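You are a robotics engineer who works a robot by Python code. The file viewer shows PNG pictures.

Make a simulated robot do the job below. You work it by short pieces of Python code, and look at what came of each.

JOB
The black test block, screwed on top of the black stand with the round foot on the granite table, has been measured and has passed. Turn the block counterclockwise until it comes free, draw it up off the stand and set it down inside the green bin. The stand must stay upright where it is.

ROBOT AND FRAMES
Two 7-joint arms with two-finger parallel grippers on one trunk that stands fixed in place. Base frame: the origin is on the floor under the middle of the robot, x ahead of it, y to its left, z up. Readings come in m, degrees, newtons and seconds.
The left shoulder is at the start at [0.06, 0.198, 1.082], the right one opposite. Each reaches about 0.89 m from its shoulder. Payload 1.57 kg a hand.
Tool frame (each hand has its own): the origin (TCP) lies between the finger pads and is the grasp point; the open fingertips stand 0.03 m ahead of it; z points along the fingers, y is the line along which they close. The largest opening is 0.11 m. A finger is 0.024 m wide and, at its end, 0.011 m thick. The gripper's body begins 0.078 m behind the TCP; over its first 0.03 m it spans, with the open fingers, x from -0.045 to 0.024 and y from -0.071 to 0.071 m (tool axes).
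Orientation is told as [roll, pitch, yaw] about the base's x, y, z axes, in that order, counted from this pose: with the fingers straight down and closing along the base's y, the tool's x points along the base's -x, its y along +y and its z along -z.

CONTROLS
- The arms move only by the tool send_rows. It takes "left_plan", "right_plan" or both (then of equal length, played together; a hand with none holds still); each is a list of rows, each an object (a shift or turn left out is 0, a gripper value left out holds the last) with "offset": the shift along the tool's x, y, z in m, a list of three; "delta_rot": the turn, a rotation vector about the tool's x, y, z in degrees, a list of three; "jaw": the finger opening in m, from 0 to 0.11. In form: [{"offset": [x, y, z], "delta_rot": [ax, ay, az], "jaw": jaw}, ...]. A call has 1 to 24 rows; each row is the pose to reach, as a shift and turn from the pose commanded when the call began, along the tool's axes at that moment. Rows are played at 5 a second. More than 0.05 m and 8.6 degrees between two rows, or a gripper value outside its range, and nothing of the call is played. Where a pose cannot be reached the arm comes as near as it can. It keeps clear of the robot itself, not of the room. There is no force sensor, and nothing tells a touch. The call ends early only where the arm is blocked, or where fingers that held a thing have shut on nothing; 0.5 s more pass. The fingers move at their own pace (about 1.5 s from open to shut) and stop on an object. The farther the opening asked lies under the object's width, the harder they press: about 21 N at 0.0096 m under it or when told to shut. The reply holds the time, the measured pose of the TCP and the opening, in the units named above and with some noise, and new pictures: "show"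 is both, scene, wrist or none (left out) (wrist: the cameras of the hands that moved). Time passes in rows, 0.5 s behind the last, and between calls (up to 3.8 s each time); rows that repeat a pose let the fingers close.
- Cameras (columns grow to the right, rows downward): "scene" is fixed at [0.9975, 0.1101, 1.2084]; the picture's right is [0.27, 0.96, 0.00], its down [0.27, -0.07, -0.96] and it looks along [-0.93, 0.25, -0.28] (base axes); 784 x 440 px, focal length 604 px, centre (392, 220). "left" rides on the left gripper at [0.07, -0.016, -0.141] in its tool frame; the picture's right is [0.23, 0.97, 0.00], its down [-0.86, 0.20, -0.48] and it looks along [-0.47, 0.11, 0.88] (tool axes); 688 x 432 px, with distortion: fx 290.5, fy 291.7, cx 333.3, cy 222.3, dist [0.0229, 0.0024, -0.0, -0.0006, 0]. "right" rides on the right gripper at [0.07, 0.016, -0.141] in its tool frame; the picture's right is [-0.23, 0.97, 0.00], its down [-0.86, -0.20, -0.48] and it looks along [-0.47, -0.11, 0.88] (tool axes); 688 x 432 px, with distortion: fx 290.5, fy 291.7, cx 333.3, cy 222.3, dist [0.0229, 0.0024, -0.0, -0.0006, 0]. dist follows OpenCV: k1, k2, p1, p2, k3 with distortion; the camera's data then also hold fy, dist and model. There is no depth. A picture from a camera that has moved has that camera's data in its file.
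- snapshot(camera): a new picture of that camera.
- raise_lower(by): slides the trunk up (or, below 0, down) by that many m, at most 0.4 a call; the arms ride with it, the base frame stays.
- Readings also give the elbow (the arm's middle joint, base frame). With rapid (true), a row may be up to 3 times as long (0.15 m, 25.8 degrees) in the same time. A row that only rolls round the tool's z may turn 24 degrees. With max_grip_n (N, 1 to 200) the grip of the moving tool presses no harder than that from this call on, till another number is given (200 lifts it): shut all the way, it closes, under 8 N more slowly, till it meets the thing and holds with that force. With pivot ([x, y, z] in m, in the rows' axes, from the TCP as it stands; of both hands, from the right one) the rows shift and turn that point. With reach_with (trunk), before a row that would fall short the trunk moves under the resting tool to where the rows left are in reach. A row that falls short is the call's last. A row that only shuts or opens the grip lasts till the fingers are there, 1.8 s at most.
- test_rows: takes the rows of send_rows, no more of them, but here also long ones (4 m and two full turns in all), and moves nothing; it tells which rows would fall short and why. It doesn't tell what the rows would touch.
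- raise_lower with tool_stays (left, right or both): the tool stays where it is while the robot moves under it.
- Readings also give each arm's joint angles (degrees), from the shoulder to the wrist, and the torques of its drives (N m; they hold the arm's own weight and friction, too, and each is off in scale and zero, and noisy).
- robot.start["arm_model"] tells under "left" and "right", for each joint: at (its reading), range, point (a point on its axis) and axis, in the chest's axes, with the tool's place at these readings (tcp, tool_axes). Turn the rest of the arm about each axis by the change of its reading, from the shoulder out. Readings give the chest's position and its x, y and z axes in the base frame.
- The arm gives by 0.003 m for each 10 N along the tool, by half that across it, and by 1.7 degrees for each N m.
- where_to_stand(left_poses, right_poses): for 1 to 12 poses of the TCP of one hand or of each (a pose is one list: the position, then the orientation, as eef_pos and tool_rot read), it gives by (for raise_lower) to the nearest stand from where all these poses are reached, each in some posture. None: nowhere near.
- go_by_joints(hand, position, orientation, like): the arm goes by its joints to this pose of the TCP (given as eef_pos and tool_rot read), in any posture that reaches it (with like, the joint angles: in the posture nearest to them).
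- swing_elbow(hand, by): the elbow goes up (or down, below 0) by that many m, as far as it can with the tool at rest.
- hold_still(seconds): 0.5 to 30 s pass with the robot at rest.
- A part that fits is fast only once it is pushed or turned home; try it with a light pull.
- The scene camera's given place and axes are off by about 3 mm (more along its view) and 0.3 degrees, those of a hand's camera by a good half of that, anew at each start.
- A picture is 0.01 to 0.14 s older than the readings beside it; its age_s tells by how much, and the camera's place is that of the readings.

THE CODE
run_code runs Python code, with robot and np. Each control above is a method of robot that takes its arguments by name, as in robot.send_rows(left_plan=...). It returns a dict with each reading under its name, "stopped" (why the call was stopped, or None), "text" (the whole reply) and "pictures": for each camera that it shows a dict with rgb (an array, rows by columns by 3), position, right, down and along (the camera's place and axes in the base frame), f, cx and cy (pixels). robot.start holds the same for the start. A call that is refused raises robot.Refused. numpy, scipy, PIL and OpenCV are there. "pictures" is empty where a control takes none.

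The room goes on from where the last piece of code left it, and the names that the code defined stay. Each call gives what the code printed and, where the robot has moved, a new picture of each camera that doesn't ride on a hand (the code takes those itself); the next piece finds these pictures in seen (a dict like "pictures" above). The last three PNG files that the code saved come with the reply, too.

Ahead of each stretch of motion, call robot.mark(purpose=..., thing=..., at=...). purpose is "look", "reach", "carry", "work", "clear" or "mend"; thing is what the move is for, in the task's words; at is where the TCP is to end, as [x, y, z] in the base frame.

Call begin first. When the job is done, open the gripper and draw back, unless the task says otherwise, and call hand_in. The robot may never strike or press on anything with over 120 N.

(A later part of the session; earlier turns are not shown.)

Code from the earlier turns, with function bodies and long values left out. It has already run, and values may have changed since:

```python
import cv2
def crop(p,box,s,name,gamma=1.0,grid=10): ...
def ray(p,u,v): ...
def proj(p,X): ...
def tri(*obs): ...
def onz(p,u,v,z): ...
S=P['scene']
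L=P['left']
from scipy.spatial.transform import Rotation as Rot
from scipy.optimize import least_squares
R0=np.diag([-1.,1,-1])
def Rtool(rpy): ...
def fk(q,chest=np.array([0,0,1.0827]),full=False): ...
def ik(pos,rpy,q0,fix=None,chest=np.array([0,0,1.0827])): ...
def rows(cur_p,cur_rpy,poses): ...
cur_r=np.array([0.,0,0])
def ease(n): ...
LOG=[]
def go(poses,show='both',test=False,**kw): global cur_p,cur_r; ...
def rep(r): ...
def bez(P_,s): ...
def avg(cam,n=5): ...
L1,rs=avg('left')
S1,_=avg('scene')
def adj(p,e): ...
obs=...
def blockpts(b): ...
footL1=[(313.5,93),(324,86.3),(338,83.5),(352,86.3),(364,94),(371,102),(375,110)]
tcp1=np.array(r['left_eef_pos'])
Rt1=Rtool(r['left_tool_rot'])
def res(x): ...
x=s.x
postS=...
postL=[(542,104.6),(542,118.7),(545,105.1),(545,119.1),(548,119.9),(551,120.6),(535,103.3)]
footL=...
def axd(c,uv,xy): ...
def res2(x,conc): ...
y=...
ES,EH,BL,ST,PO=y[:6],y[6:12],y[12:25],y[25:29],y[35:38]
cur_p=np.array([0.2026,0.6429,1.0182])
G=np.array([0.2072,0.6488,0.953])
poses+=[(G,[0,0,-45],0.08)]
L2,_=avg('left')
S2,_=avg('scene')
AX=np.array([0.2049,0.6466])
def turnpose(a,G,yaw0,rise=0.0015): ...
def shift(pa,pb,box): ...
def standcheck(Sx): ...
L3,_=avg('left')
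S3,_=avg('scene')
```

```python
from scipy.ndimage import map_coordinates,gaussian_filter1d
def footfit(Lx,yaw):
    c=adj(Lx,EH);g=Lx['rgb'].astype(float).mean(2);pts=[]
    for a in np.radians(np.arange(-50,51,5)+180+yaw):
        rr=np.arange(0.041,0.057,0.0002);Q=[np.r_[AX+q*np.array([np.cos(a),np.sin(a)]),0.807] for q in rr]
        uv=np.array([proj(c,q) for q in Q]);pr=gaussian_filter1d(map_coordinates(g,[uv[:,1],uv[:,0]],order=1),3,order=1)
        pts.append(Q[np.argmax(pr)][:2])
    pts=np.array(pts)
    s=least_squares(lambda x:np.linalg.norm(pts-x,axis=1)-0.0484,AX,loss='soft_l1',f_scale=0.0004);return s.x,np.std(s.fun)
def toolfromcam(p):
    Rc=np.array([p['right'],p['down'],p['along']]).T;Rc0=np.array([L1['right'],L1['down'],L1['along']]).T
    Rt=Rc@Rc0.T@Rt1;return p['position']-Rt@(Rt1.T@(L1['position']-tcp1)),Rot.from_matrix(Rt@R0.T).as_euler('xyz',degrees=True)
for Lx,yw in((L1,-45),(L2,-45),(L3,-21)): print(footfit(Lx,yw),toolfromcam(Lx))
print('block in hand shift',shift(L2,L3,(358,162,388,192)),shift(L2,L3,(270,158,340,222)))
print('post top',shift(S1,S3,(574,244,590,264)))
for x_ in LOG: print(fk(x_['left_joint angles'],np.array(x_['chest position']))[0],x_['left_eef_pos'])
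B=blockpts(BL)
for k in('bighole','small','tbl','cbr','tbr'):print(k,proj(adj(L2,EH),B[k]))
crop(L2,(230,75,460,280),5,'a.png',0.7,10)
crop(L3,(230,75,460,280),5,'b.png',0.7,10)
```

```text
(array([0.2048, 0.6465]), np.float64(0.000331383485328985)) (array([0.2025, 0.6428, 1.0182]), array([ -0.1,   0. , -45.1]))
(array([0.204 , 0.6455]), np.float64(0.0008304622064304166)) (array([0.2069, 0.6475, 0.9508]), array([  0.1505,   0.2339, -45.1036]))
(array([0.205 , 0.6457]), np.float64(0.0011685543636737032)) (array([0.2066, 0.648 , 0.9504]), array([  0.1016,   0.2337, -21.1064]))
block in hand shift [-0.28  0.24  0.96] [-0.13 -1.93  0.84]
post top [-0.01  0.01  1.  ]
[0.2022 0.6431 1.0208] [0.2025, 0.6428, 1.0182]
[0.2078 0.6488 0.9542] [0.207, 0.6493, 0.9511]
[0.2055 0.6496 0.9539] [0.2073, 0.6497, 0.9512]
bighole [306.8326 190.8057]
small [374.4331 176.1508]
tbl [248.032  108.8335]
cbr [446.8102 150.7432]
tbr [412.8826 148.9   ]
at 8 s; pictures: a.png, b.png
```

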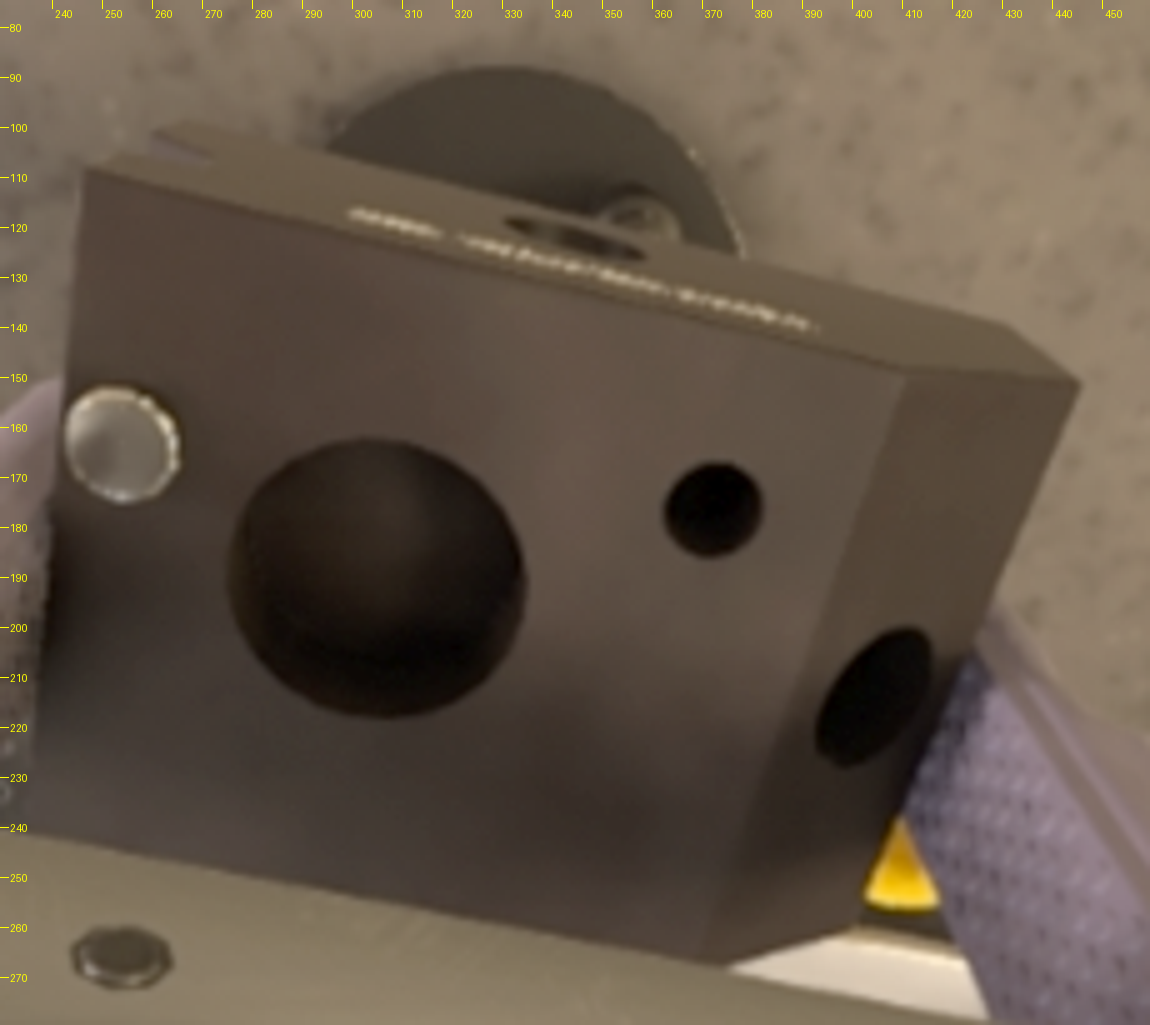

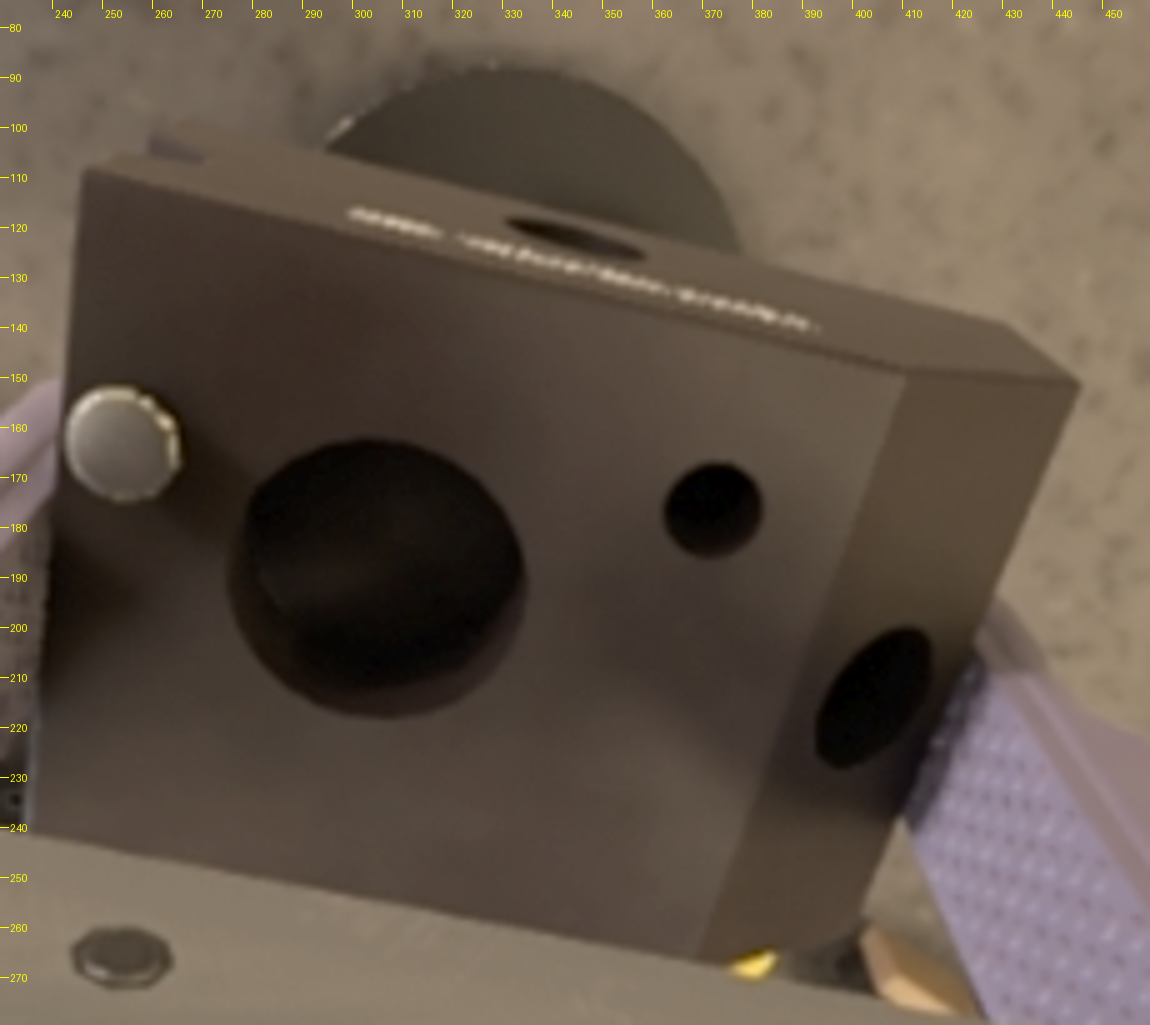

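```python
robot.mark(purpose='work',thing='black test block',at=turnpose(184,G,-45)[0].tolist())
r=go([turnpose(a,G,-45) for a in np.linspace(24,184,20)[1:]])
print(fk(r['left_joint angles'],np.array(r['chest position']))[0])
L4,_=avg('left');S4,_=avg('scene');standcheck(S4);print('post top',shift(S1,S4,(574,248,590,264)))
crop(L4,(0,0,688,432),2,'a.png',0.7,40)
crop(S4,(500,90,700,325),5,'b.png',0.6,20)
```

```text
stopped None t 11.7 cmd [0.2028 0.6442 0.9538] [  0.   0. 139.]
  left_eef_pos [0.2024, 0.645, 0.9513]
  left_tool_rot [0.1, 0.1, 138.9]
  left_opening 0.0988
  left_joint angles [44.7, 7.0, -27.0, 97.1, -3.8, 57.8, 69.4]
  left_joint torques [-2.35, -15.12, 1.01, -8.3, 0.17, -0.33, -0.07]
  chest position [0.0007, 0.0021, 1.0825]
[0.2016 0.6439 0.9544]
nut [-0.65  0.08  0.98] ball [-0.11  0.79  0.59] post [-0.52  0.15  0.97] footedge [-0.42  0.2   0.97] ref [-0.  0.  1.]
post top [-0.46 -0.14  0.98]
at 12 s; pictures: scene, a.png, b.png
```

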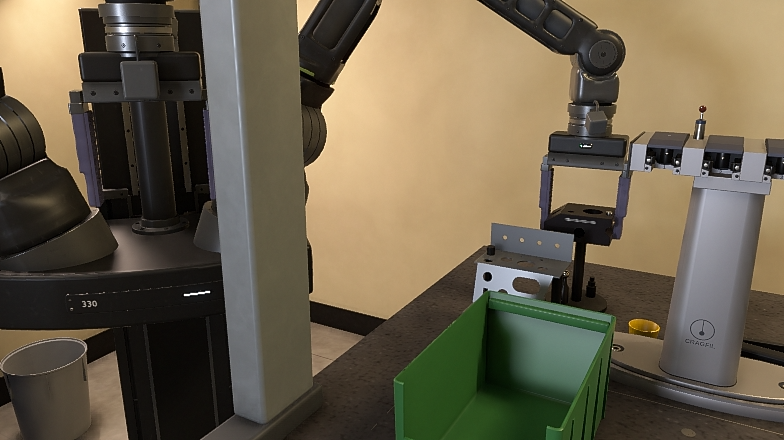

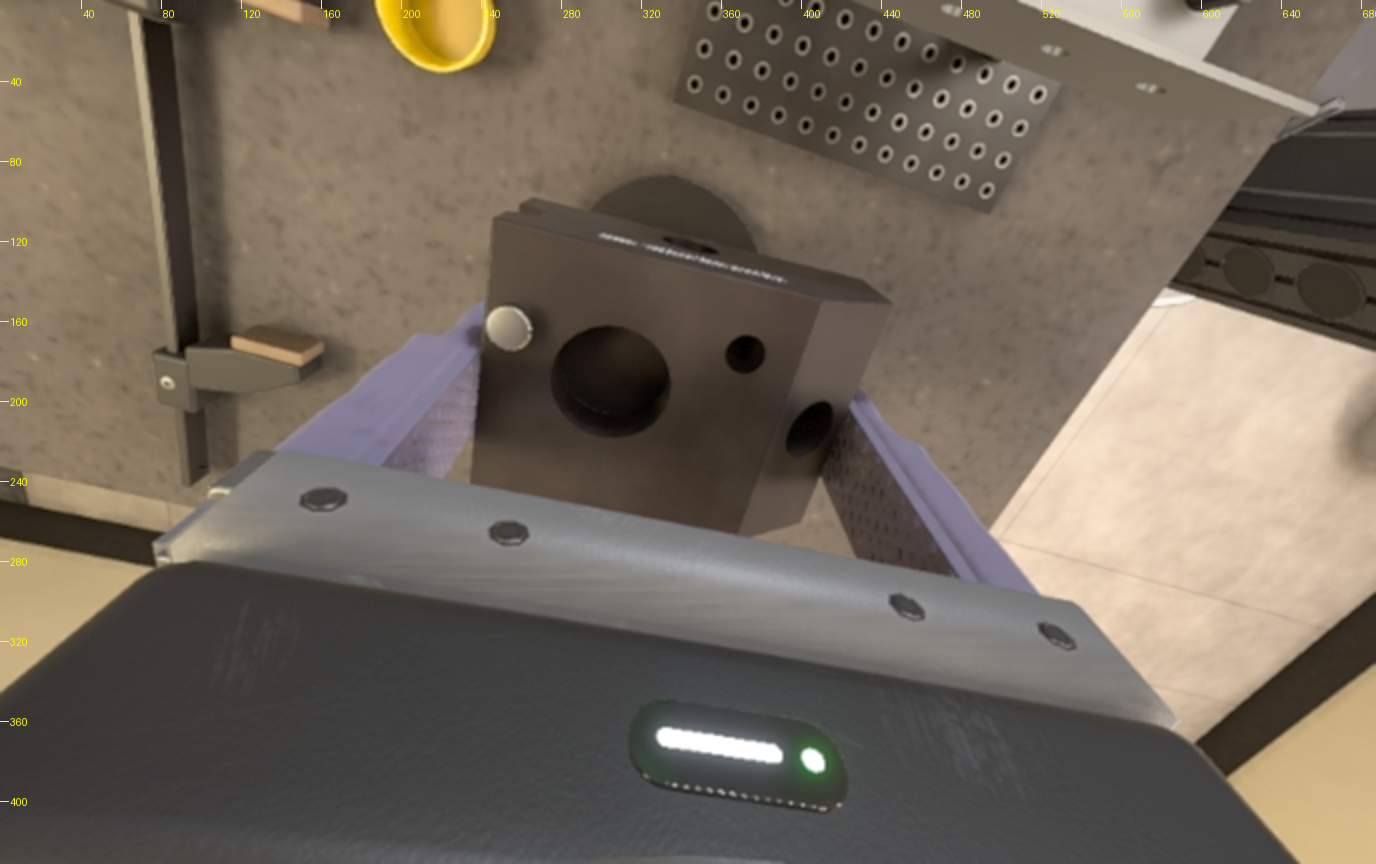

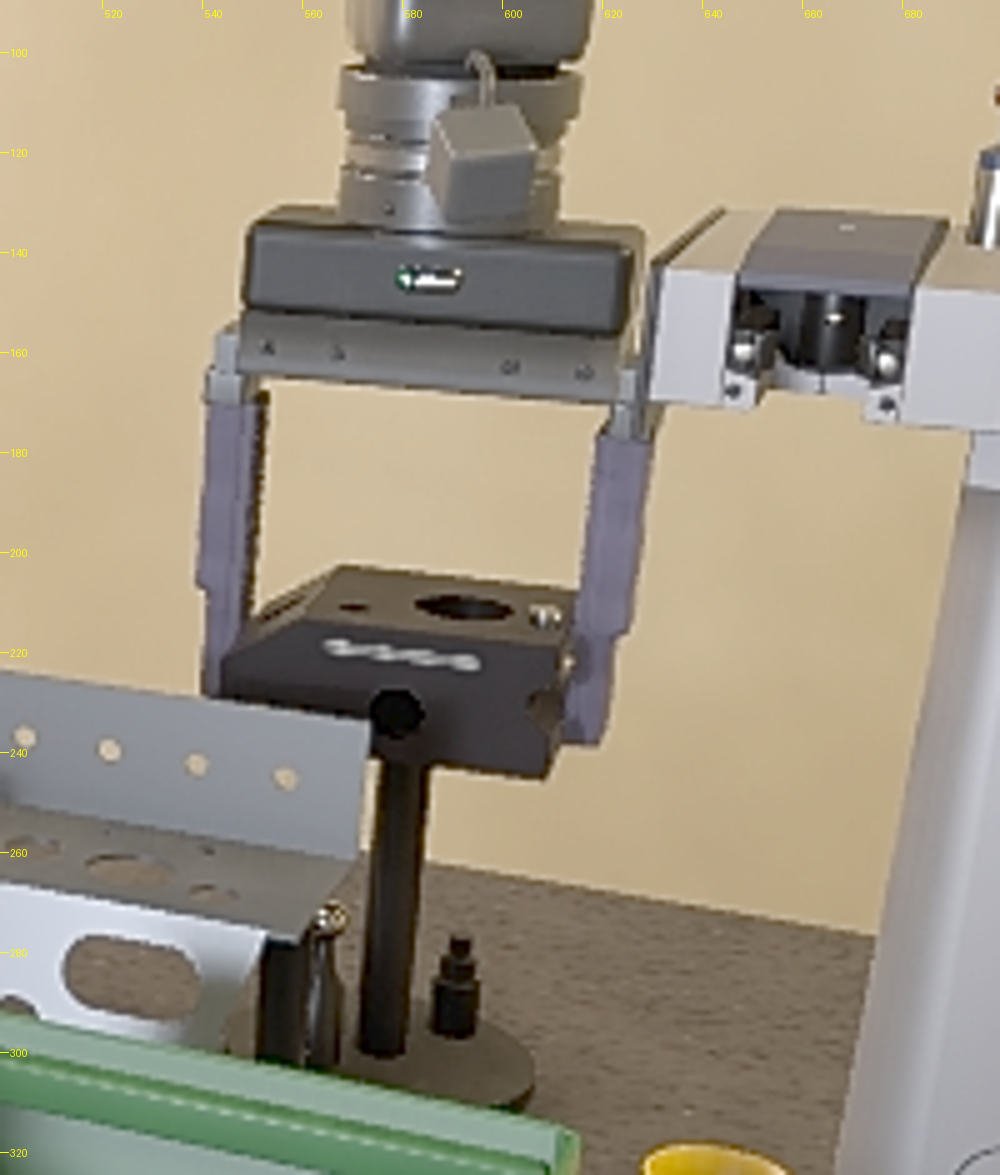

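```python
poses=[turnpose(a,G,-45) for a in np.linspace(184,280,13)[1:]]
poses=[(np.r_[p[:2],0.9538],o,j) for p,o,j in poses]
robot.mark(purpose='work',thing='black test block',at=(poses[-1][0]+[0,0,0.005]).tolist())
pe,oe,_=poses[-1]
poses+=[(pe+[0,0,dz],oe,None) for dz in(0.0005,0.0025,0.005)]
r=go(poses)
print(fk(r['left_joint angles'],np.array(r['chest position']))[0])
L5,_=avg('left');S5,_=avg('scene');standcheck(S5);print('post top',shift(S1,S5,(574,248,590,264)))
print('block in hand shift',shift(L4,L5,(358,162,388,192)))
crop(L5,(0,0,688,432),2,'a.png',0.7,40)
crop(S5,(520,170,660,325),7,'b.png',0.6,10)
```

```text
stopped None t 15.1 cmd [0.2075 0.6447 0.9588] [  0.   0. 235.]
  left_eef_pos [0.2057, 0.6457, 0.9557]
  left_tool_rot [0.1, -0.2, -124.9]
  left_opening 0.0988
  left_joint angles [42.4, 7.1, -29.2, 96.4, -3.4, 58.6, 165.5]
  left_joint torques [-1.76, -17.16, 0.55, -10.24, 0.09, 0.03, -0.15]
  chest position [0.001, 0.0022, 1.0809]
[0.2046 0.6445 0.957 ]
nut [ 0.32 -2.07  0.97] ball [-0.15 -2.22  0.47] post [ 0.06 -2.17  0.99] footedge [-0.08 -2.24  0.94] ref [-0.    0.01  1.  ]
post top [0.02 0.11 1.  ]
block in hand shift [ 0.12 -0.58  0.93]
at 15 s; pictures: scene, a.png, b.png
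```

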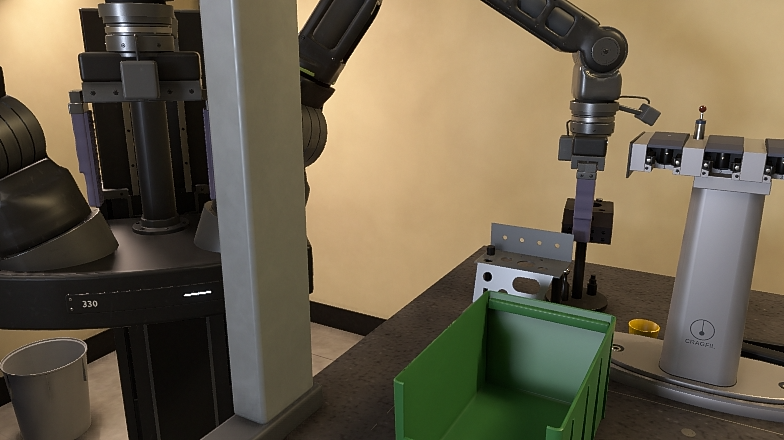

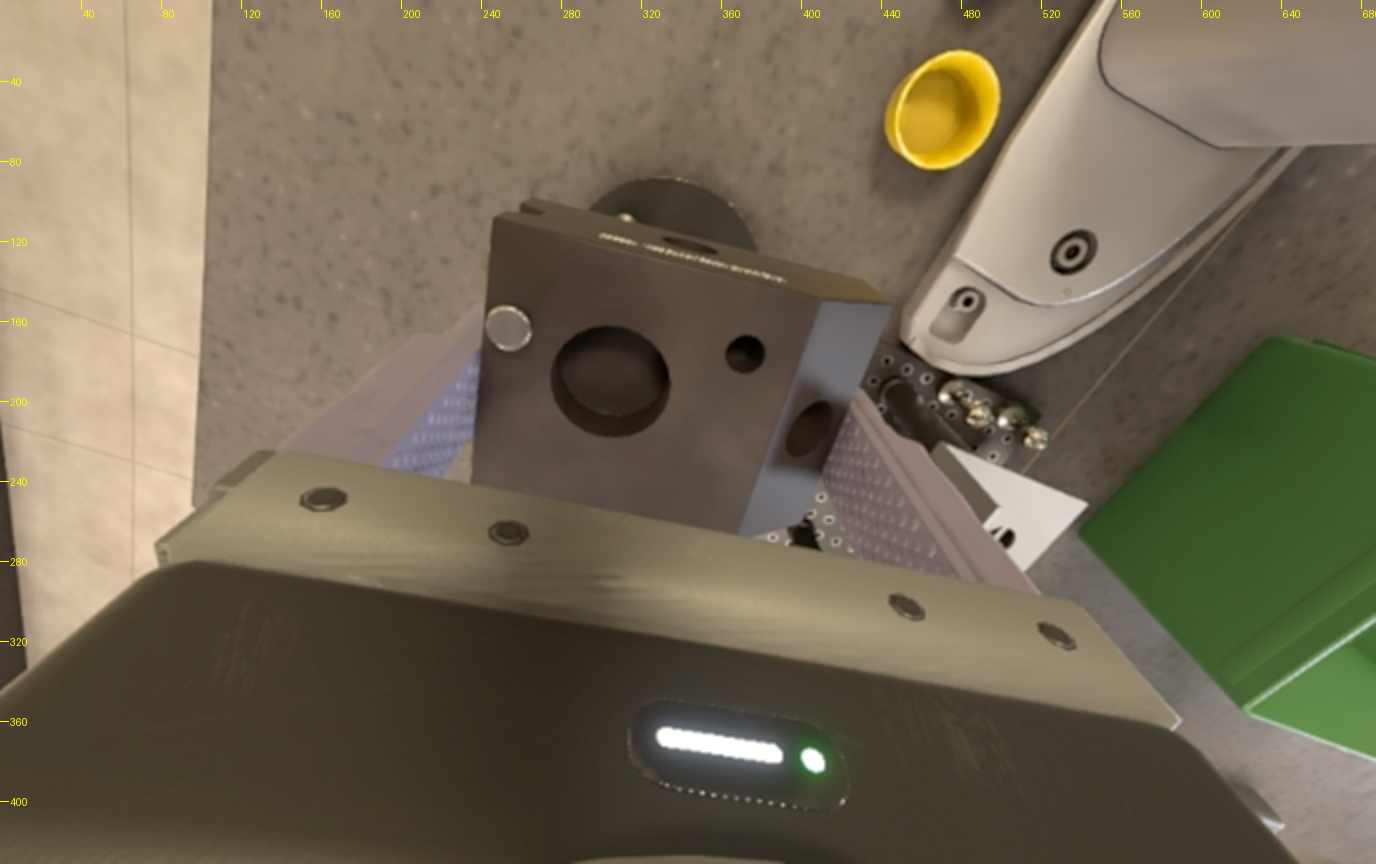

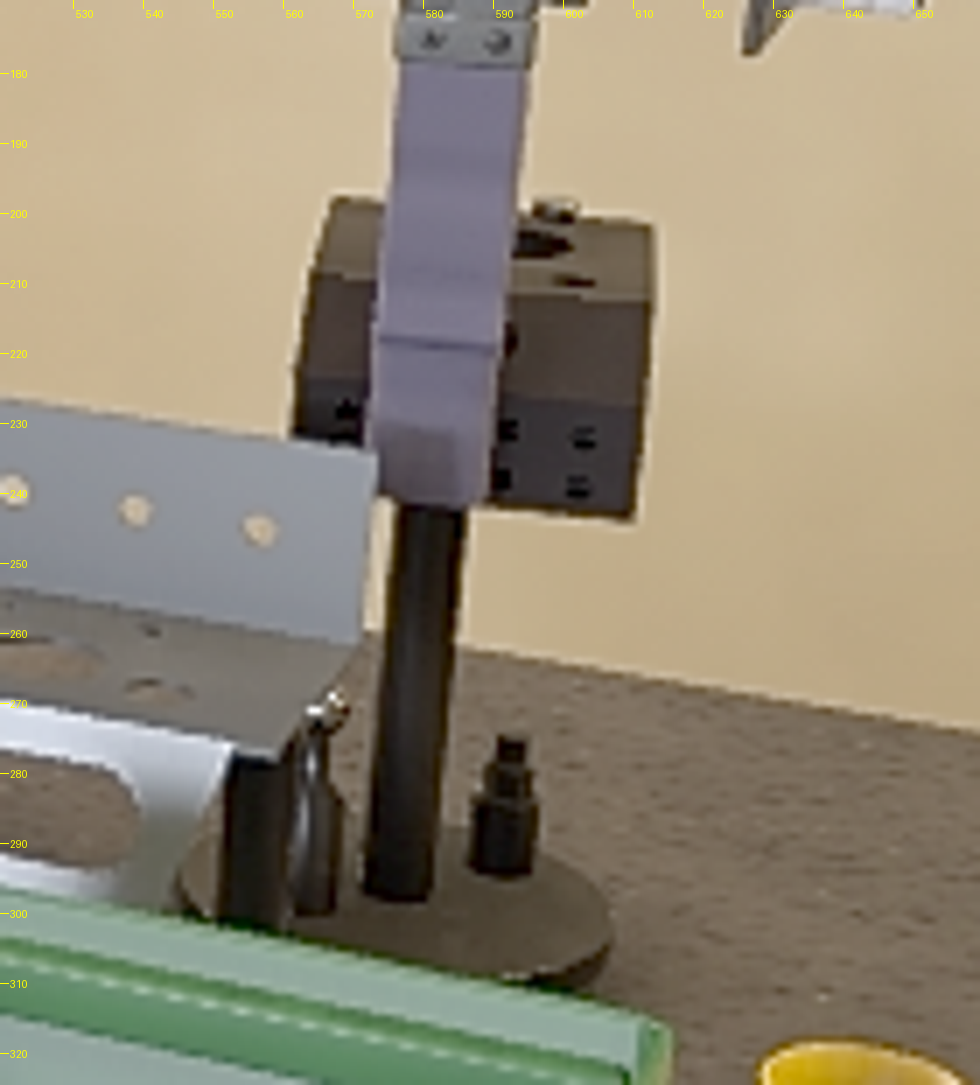

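```python
def rows(cur_p,cur_rpy,poses):
    Rc=Rtool(cur_rpy);out=[]
    for ps in poses:
        r={'offset':(Rc.T@(np.array(ps[0])-cur_p)).tolist(),'delta_rot':[0.,0.,float(-(ps[1][2]-cur_rpy[2]))]}
        if len(ps)>2 and ps[2] is not None: r['jaw']=float(ps[2])
        out.append(r)
    return out
vv=np.array([np.cos(np.radians(55)),np.sin(np.radians(55))])
G2=np.r_[AX+0.0057*vv,0.953]
xy=cur_p[:2];o=[0,0,235]
poses=[(np.r_[xy,0.9555],o,None),(np.r_[xy,0.953],o,None),(np.r_[xy,0.953],o,0.11),
       (np.r_[xy,0.962],o,None),(np.r_[xy,0.98],o,None),(np.r_[xy,0.997],o,None),(np.r_[xy,1.004],[0,0,232],None),(np.r_[G2[:2],1.005],[0,0,224],None)]
ys=[208]+list(np.linspace(208,-20,11)[1:])+[-31,-35]
poses+=[(np.r_[G2[:2],1.005],[0,0,y_],None) for y_ in ys]
print(len(poses))
robot.mark(purpose='reach',thing='black test block',at=G2.tolist())
r=go(poses)
print(fk(r['left_joint angles'],np.array(r['chest position']))[0])
L6,_=avg('left');S6,_=avg('scene');standcheck(S6);print('post top',shift(S1,S6,(574,248,590,264)))
crop(L6,(240,60,440,240),6,'a.png',0.7,10)
crop(S6,(520,170,660,325),7,'b.png',0.6,10)
```

```text
21
stopped None t 21.0 cmd [0.2082 0.6513 1.005 ] [  0.   0. -35.]
  left_eef_pos [0.2087, 0.6507, 1.0021]
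  left_tool_rot [0.0, -0.2, -35.1]
  left_opening 0.1099
  left_joint angles [50.0, 4.6, -19.3, 90.8, -6.0, 66.2, -102.5]
  left_joint torques [-1.13, -12.94, 0.7, -6.75, -0.01, 0.18, -0.15]
  chest position [0.0005, 0.0012, 1.0813]
[0.2083 0.6505 1.0044]
nut [0.5  0.19 0.98] ball [ 0.1  -0.    0.94] post [0.19 0.17 0.98] footedge [0.19 0.01 0.98] ref [-0.    0.01  1.  ]
post top [0.22 0.29 0.99]
at 21 s; pictures: scene, a.png, b.png
```

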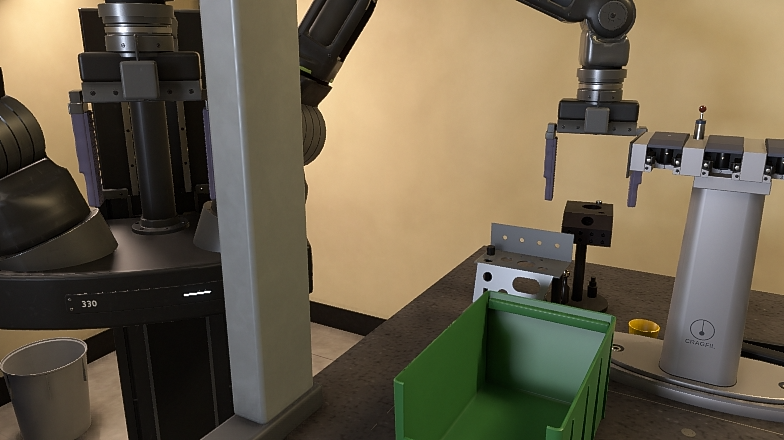

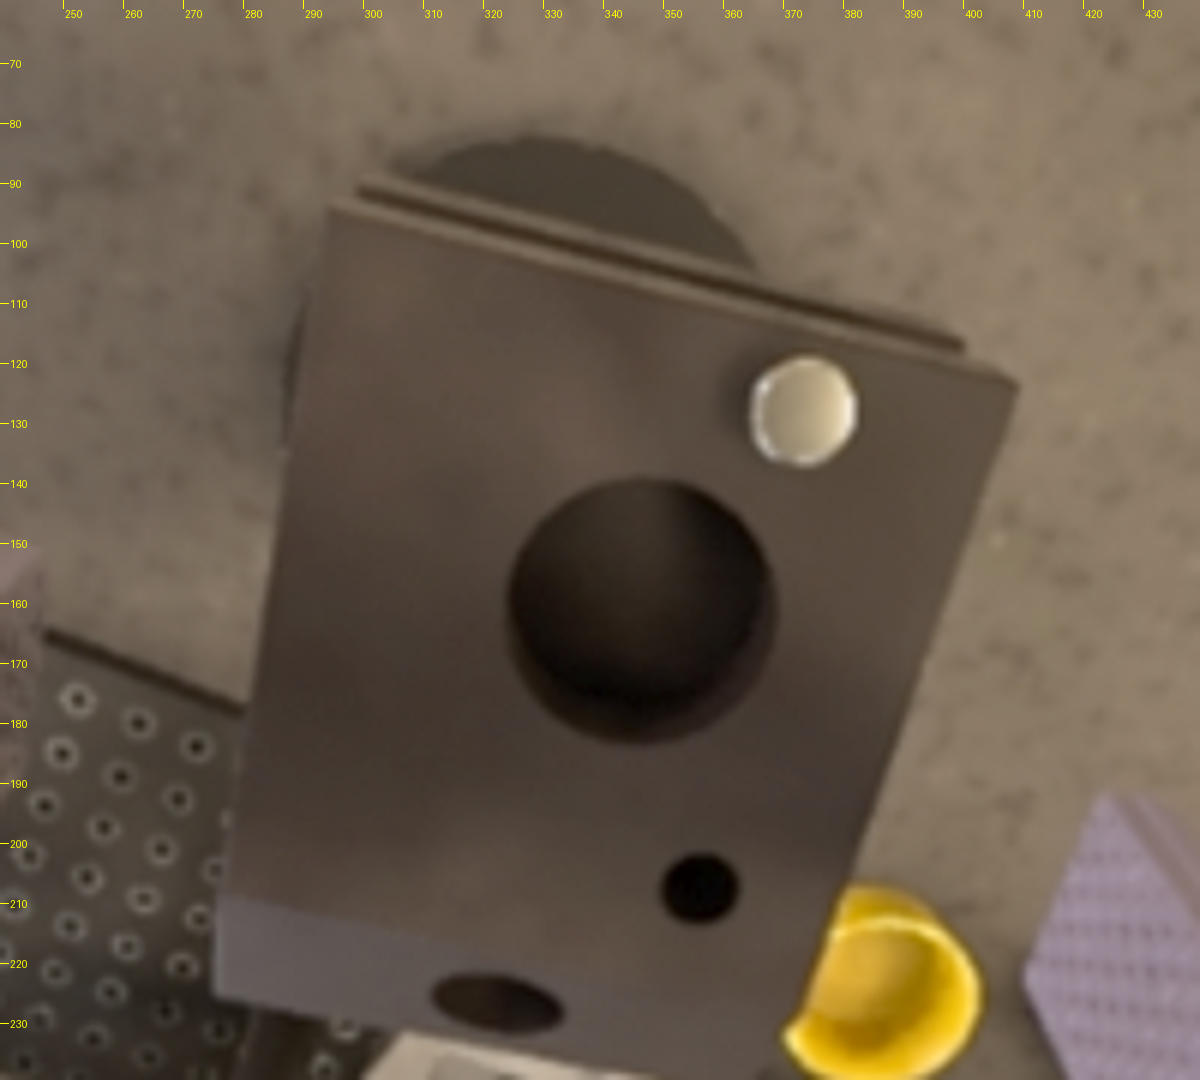

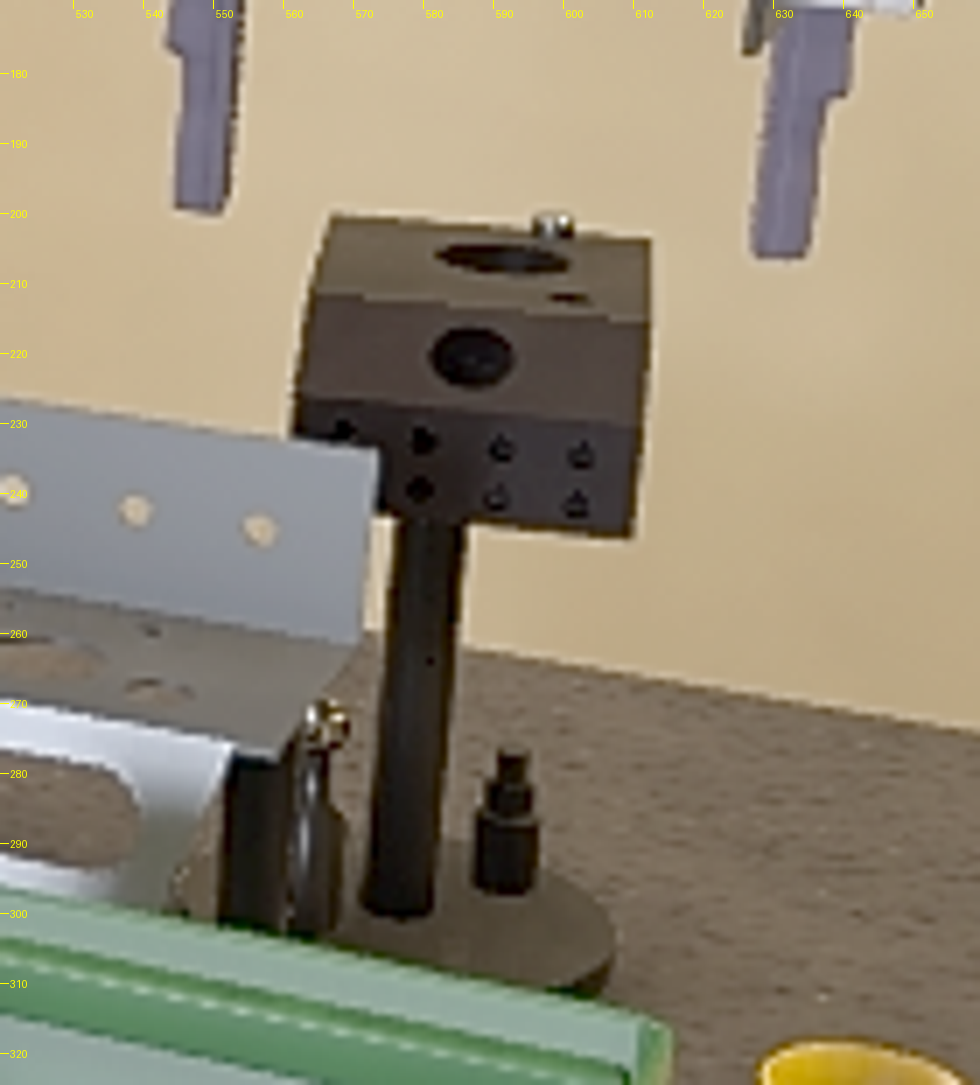

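```python
oS={'tfl':(566.8,200.4),'tbl':(612.6,203.8),'tfr':(564.3,211.6),'tbr':(612.3,215.6),'cfr':(562,226.4),'cbr':(611.2,230.3),'bbr':(609.9,246.4),'bighole':(591.3,206.4),'small':(601,212.1)}
oL={'tfl':(294.3,94),'tbl':(409.5,123.5),'tfr':(275.6,208.2),'cfr':(275,225),'bighole':(346.2,161.8),'small':(356.1,207.6)}
def fitblock(views,freez=True):
    def f(x):
        b=BL.copy();b[:4]=x;B=blockpts(b)
        return np.r_[np.concatenate([proj(c,B[k])-uv for c,o_ in views for k,uv in o_.items()]),(x[2]-BL[2])*(0 if freez else 1e4)]
    s=least_squares(f,[0.21,0.65,0.96,np.radians(325)],x_scale=0.001);return s.x[:3],np.degrees(s.x[3]),np.std(s.fun)
print(fitblock([(adj(S6,ES),oS),(adj(L6,EH),oL)]));print(fitblock([(adj(L6,EH),oL)]));print(fitblock([(adj(S6,ES),oS)],False))
print(footfit(L6,-45),toolfromcam(L6))
uu=np.array([np.cos(np.radians(325)),np.sin(np.radians(325))]);print('expected',AX+0.0033*uu+0.0057*vv)
```

```text
(array([0.2112, 0.6496, 0.9599]), np.float64(325.0042441896751), np.float64(0.4038320874114216))
(array([0.2111, 0.6496, 0.9602]), np.float64(324.9553922274027), np.float64(0.39647229337382783))
(array([0.2096, 0.6509, 0.9594]), np.float64(325.12643834640824), np.float64(0.3667517285973868))
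(array([0.2055, 0.6473]), np.float64(0.0027638372795379543)) (array([0.2086, 0.6505, 1.0024]), array([  0.0343,  -0.109 , -34.9346]))
expected [0.2109 0.6494]
at 21 s; pictures: none, as the robot has not moved
```

```python
AX=np.array([0.2053,0.6469]);G2=np.r_[AX+0.0057*vv,0.955];o=[0,0,-35]
poses=[(cur_p+(G2-cur_p)*s,o,0.11-0.02*s) for s in ease(5)]+[(G2,o,0.05)]
robot.mark(purpose='reach',thing='black test block',at=G2.tolist())
r=go(poses)
print(fk(r['left_joint angles'],np.array(r['chest position']))[0])
L7,_=avg('left');S7,_=avg('scene');standcheck(S7);pt=shift(S1,S7,(574,250,590,264));print('post top',pt)
if not r['stopped'] and 0.067<r['left_opening']<0.075 and abs(pt[0])<1.2:
    robot.mark(purpose='work',thing='black test block',at=turnpose(140,G2,-35,0.0008)[0].tolist())
    r=go([turnpose(a,G2,-35,0.0008) for a in np.linspace(4,140,17)])
    print(fk(r['left_joint angles'],np.array(r['chest position']))[0])
L8,_=avg('left');S8,_=avg('scene');standcheck(S8);print('post top',shift(S1,S8,(574,250,590,264)))
crop(L8,(0,0,688,432),2,'a.png',0.7,40)
crop(S8,(520,170,660,325),7,'b.png',0.6,10)
```

```text
stopped None t 23.3 cmd [0.2086 0.6516 0.955 ] [  0.   0. -35.]
  left_eef_pos [0.2081, 0.6521, 0.9515]
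  left_tool_rot [0.0, -0.1, -35.1]
  left_opening 0.0722
  left_joint angles [51.0, 8.4, -19.9, 94.6, -4.5, 58.7, -103.6]
  left_joint torques [-1.27, -13.68, 0.46, -6.31, 0.04, -0.05, -0.1]
  chest position [0.0004, 0.0012, 1.0813]
[0.2086 0.6509 0.9534]
nut [0.47 0.2  0.98] ball [ 0.1  -0.03  0.94] post [0.21 0.14 0.97] footedge [0.21 0.01 0.98] ref [-0.    0.01  1.  ]
post top [0.22 0.3  0.99]
stopped None t 27.2 cmd [0.1998 0.6454 0.9553] [  0.   0. 105.]
  left_eef_pos [0.1992, 0.6442, 0.9518]
  left_tool_rot [-0.1, 0.0, 105.1]
  left_opening 0.0722
  left_joint angles [40.3, 7.1, -32.3, 97.1, -2.8, 57.7, 34.4]
  left_joint torques [-1.73, -11.71, 0.67, -7.25, 0.22, -0.31, -0.12]
  chest position [0.0003, 0.0009, 1.0814]
[0.1981 0.6444 0.9546]
nut [-0.54  0.09  0.98] ball [-0.07  0.47  0.66] post [-0.53  0.14  0.97] footedge [-0.47  0.2   0.97] ref [-0. -0.  1.]
post top [-0.47 -0.17  0.98]
at 27 s; pictures: scene, a.png, b.png
```

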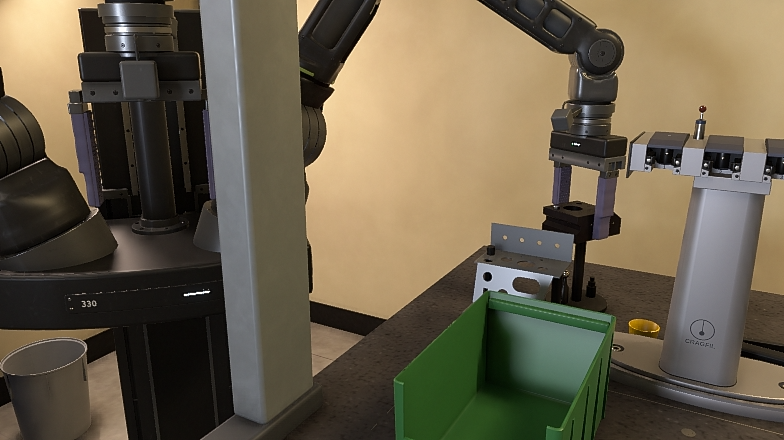

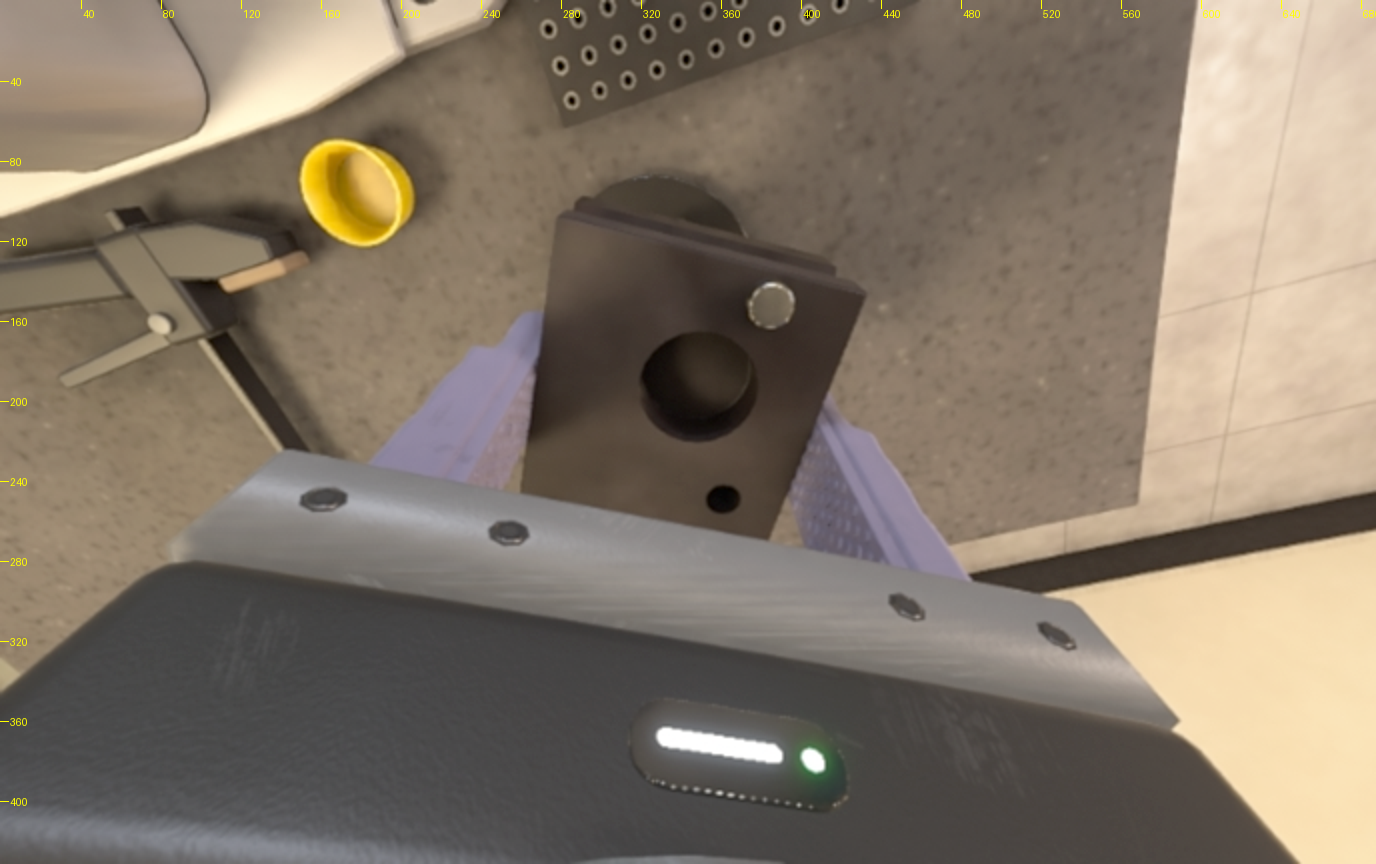

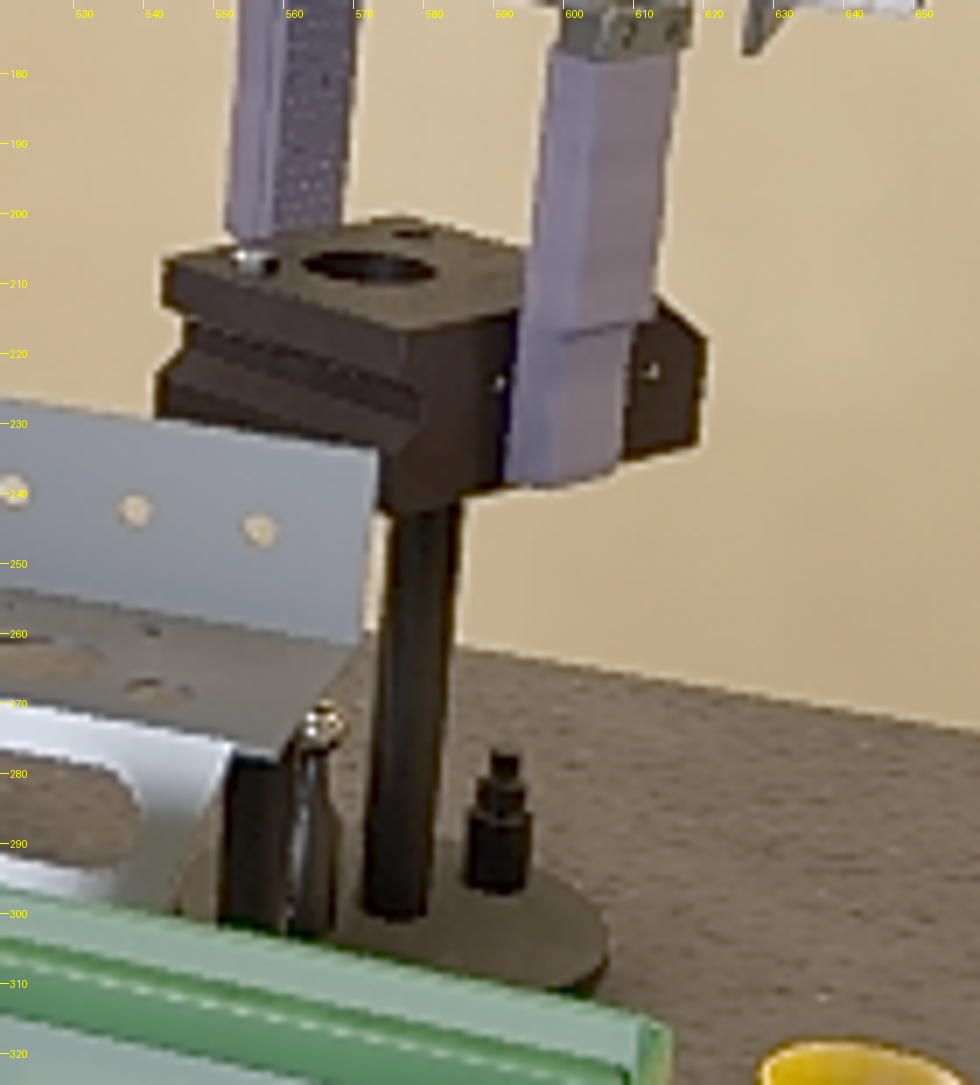

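```python
poses=[turnpose(a,G2,-35,0.0008) for a in np.linspace(140,272,17)[1:]]
pe,oe,_=poses[-1]
robot.mark(purpose='work',thing='black test block',at=(pe+[0,0,0.005]).tolist())
poses+=[(pe+[0,0,dz],oe,None) for dz in(0.0005,0.0025,0.005)]
r=go(poses)
print(fk(r['left_joint angles'],np.array(r['chest position']))[0])
L9,_=avg('left');S9,_=avg('scene');standcheck(S9);print('post top',shift(S1,S9,(574,250,590,264)))
crop(L9,(0,0,688,432),2,'a.png',0.7,40)
crop(S9,(520,170,660,325),7,'b.png',0.6,10)
```

```text
stopped None t 31.3 cmd [0.2101 0.6438 0.9606] [  0.   0. 237.]
  left_eef_pos [0.212, 0.6447, 0.9533]
  left_tool_rot [0.0, -0.2, -123.0]
  left_opening 0.0722
  left_joint angles [34.6, 8.1, -37.2, 96.2, -1.9, 58.4, 167.0]
  left_joint torques [-2.25, -16.67, 0.37, -9.88, -0.07, 0.1, -0.14]
  chest position [0.0006, 0.0024, 1.0802]
[0.2098 0.6445 0.9554]
nut [0.81 0.17 0.98] ball [ 0.92 -0.09  0.79] post [ 0.8  -0.06  0.98] footedge [0.8  0.19 0.97] ref [0.   0.01 1.  ]
post top [0.95 0.19 1.  ]
at 31 s; pictures: scene, a.png, b.png
```

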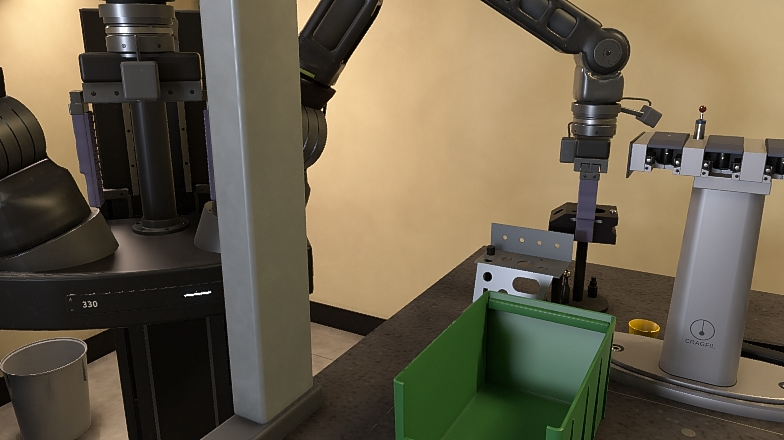

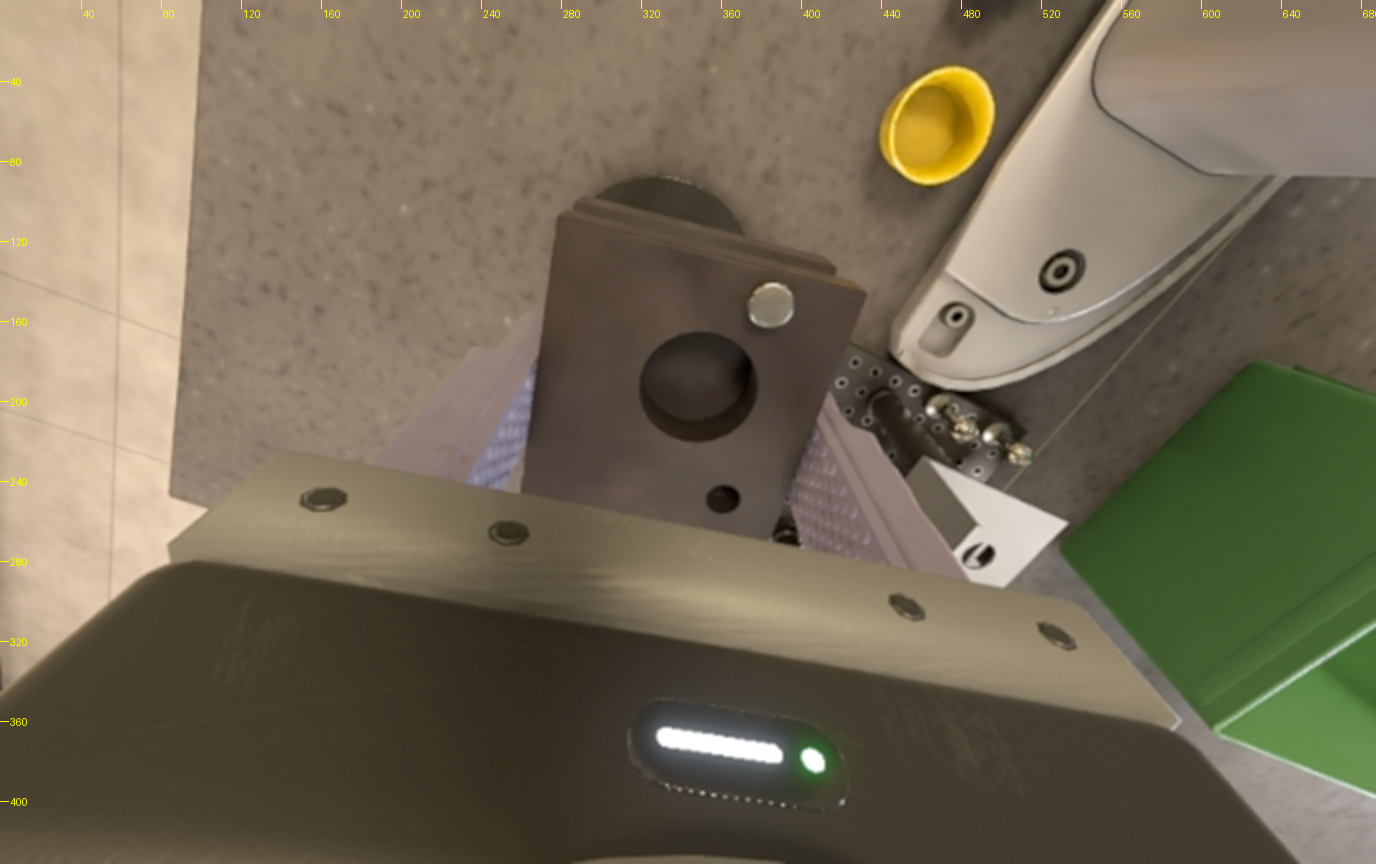

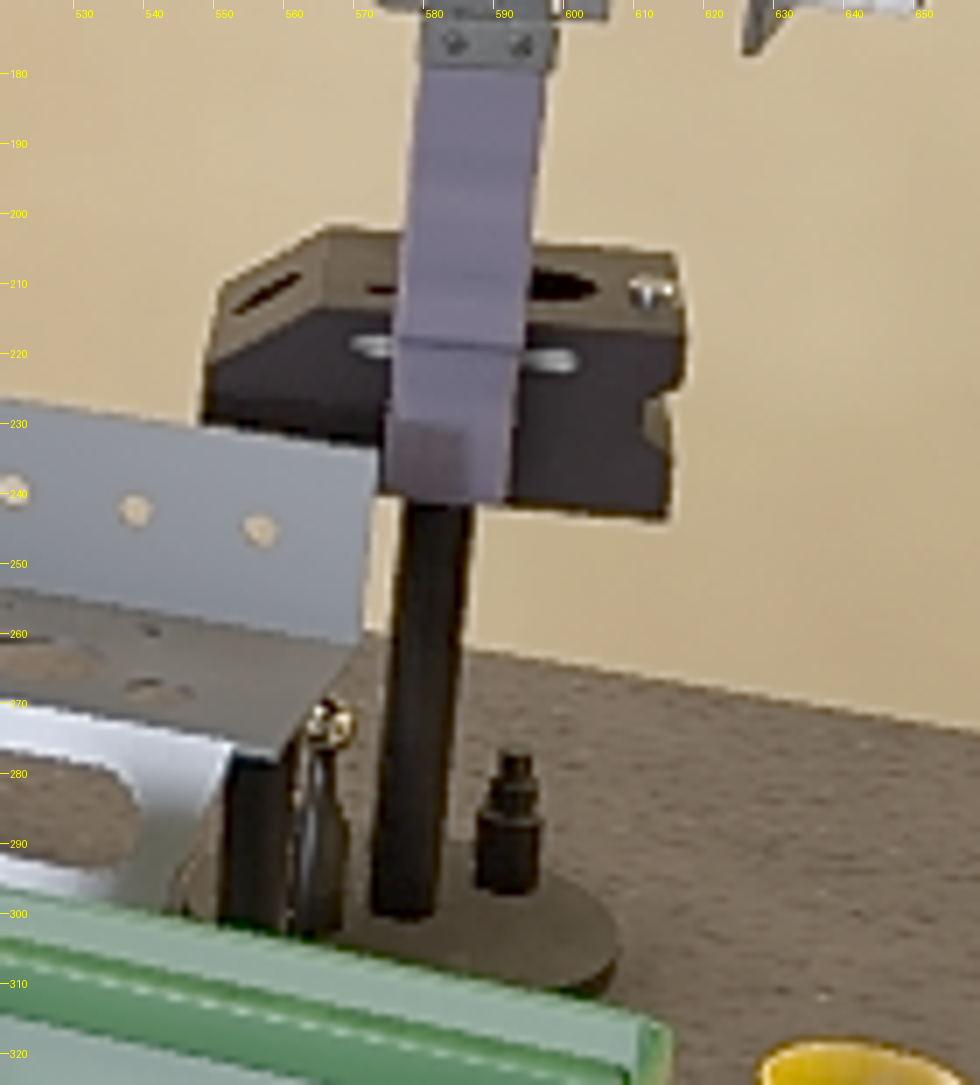

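```python
robot.mark(purpose='work',thing='black test block',at=(cur_p+[0,0,0.005]).tolist())
r=go([(cur_p+[0,0,dz],cur_r,None) for dz in(0.0025,0.005)])
print(fk(r['left_joint angles'],np.array(r['chest position']))[0])
L10,_=avg('left');S10,_=avg('scene');standcheck(S10);print('post top',shift(S1,S10,(574,250,590,264)),'block',shift(S9,S10,(598,200,622,248)))
crop(L10,(0,0,688,432),2,'a.png',0.7,40)
crop(S10,(520,170,660,325),7,'b.png',0.6,10)
```

```text
stopped None t 32.3 cmd [0.2101 0.6438 0.9656] [  0.   0. 237.]
  left_eef_pos [0.2104, 0.6449, 0.9631]
  left_tool_rot [0.0, -0.1, -123.0]
  left_opening 0.0722
  left_joint angles [34.1, 7.1, -37.2, 95.7, -2.7, 59.8, 167.6]
  left_joint torques [-2.26, -15.14, 0.4, -9.25, -0.09, 0.29, -0.07]
  chest position [0.0006, 0.0023, 1.0804]
[0.2094 0.6437 0.9651]
nut [ 1.62 -5.67  0.97] ball [-0.8   0.85  0.23] post [ 1.5  -5.65  0.97] footedge [ 1.43 -5.71  0.95] ref [0.01 0.02 1.  ]
post top [1.04 0.32 1.  ] block [ 0.64 -6.64  0.98]
at 32 s; pictures: scene, a.png, b.png
```

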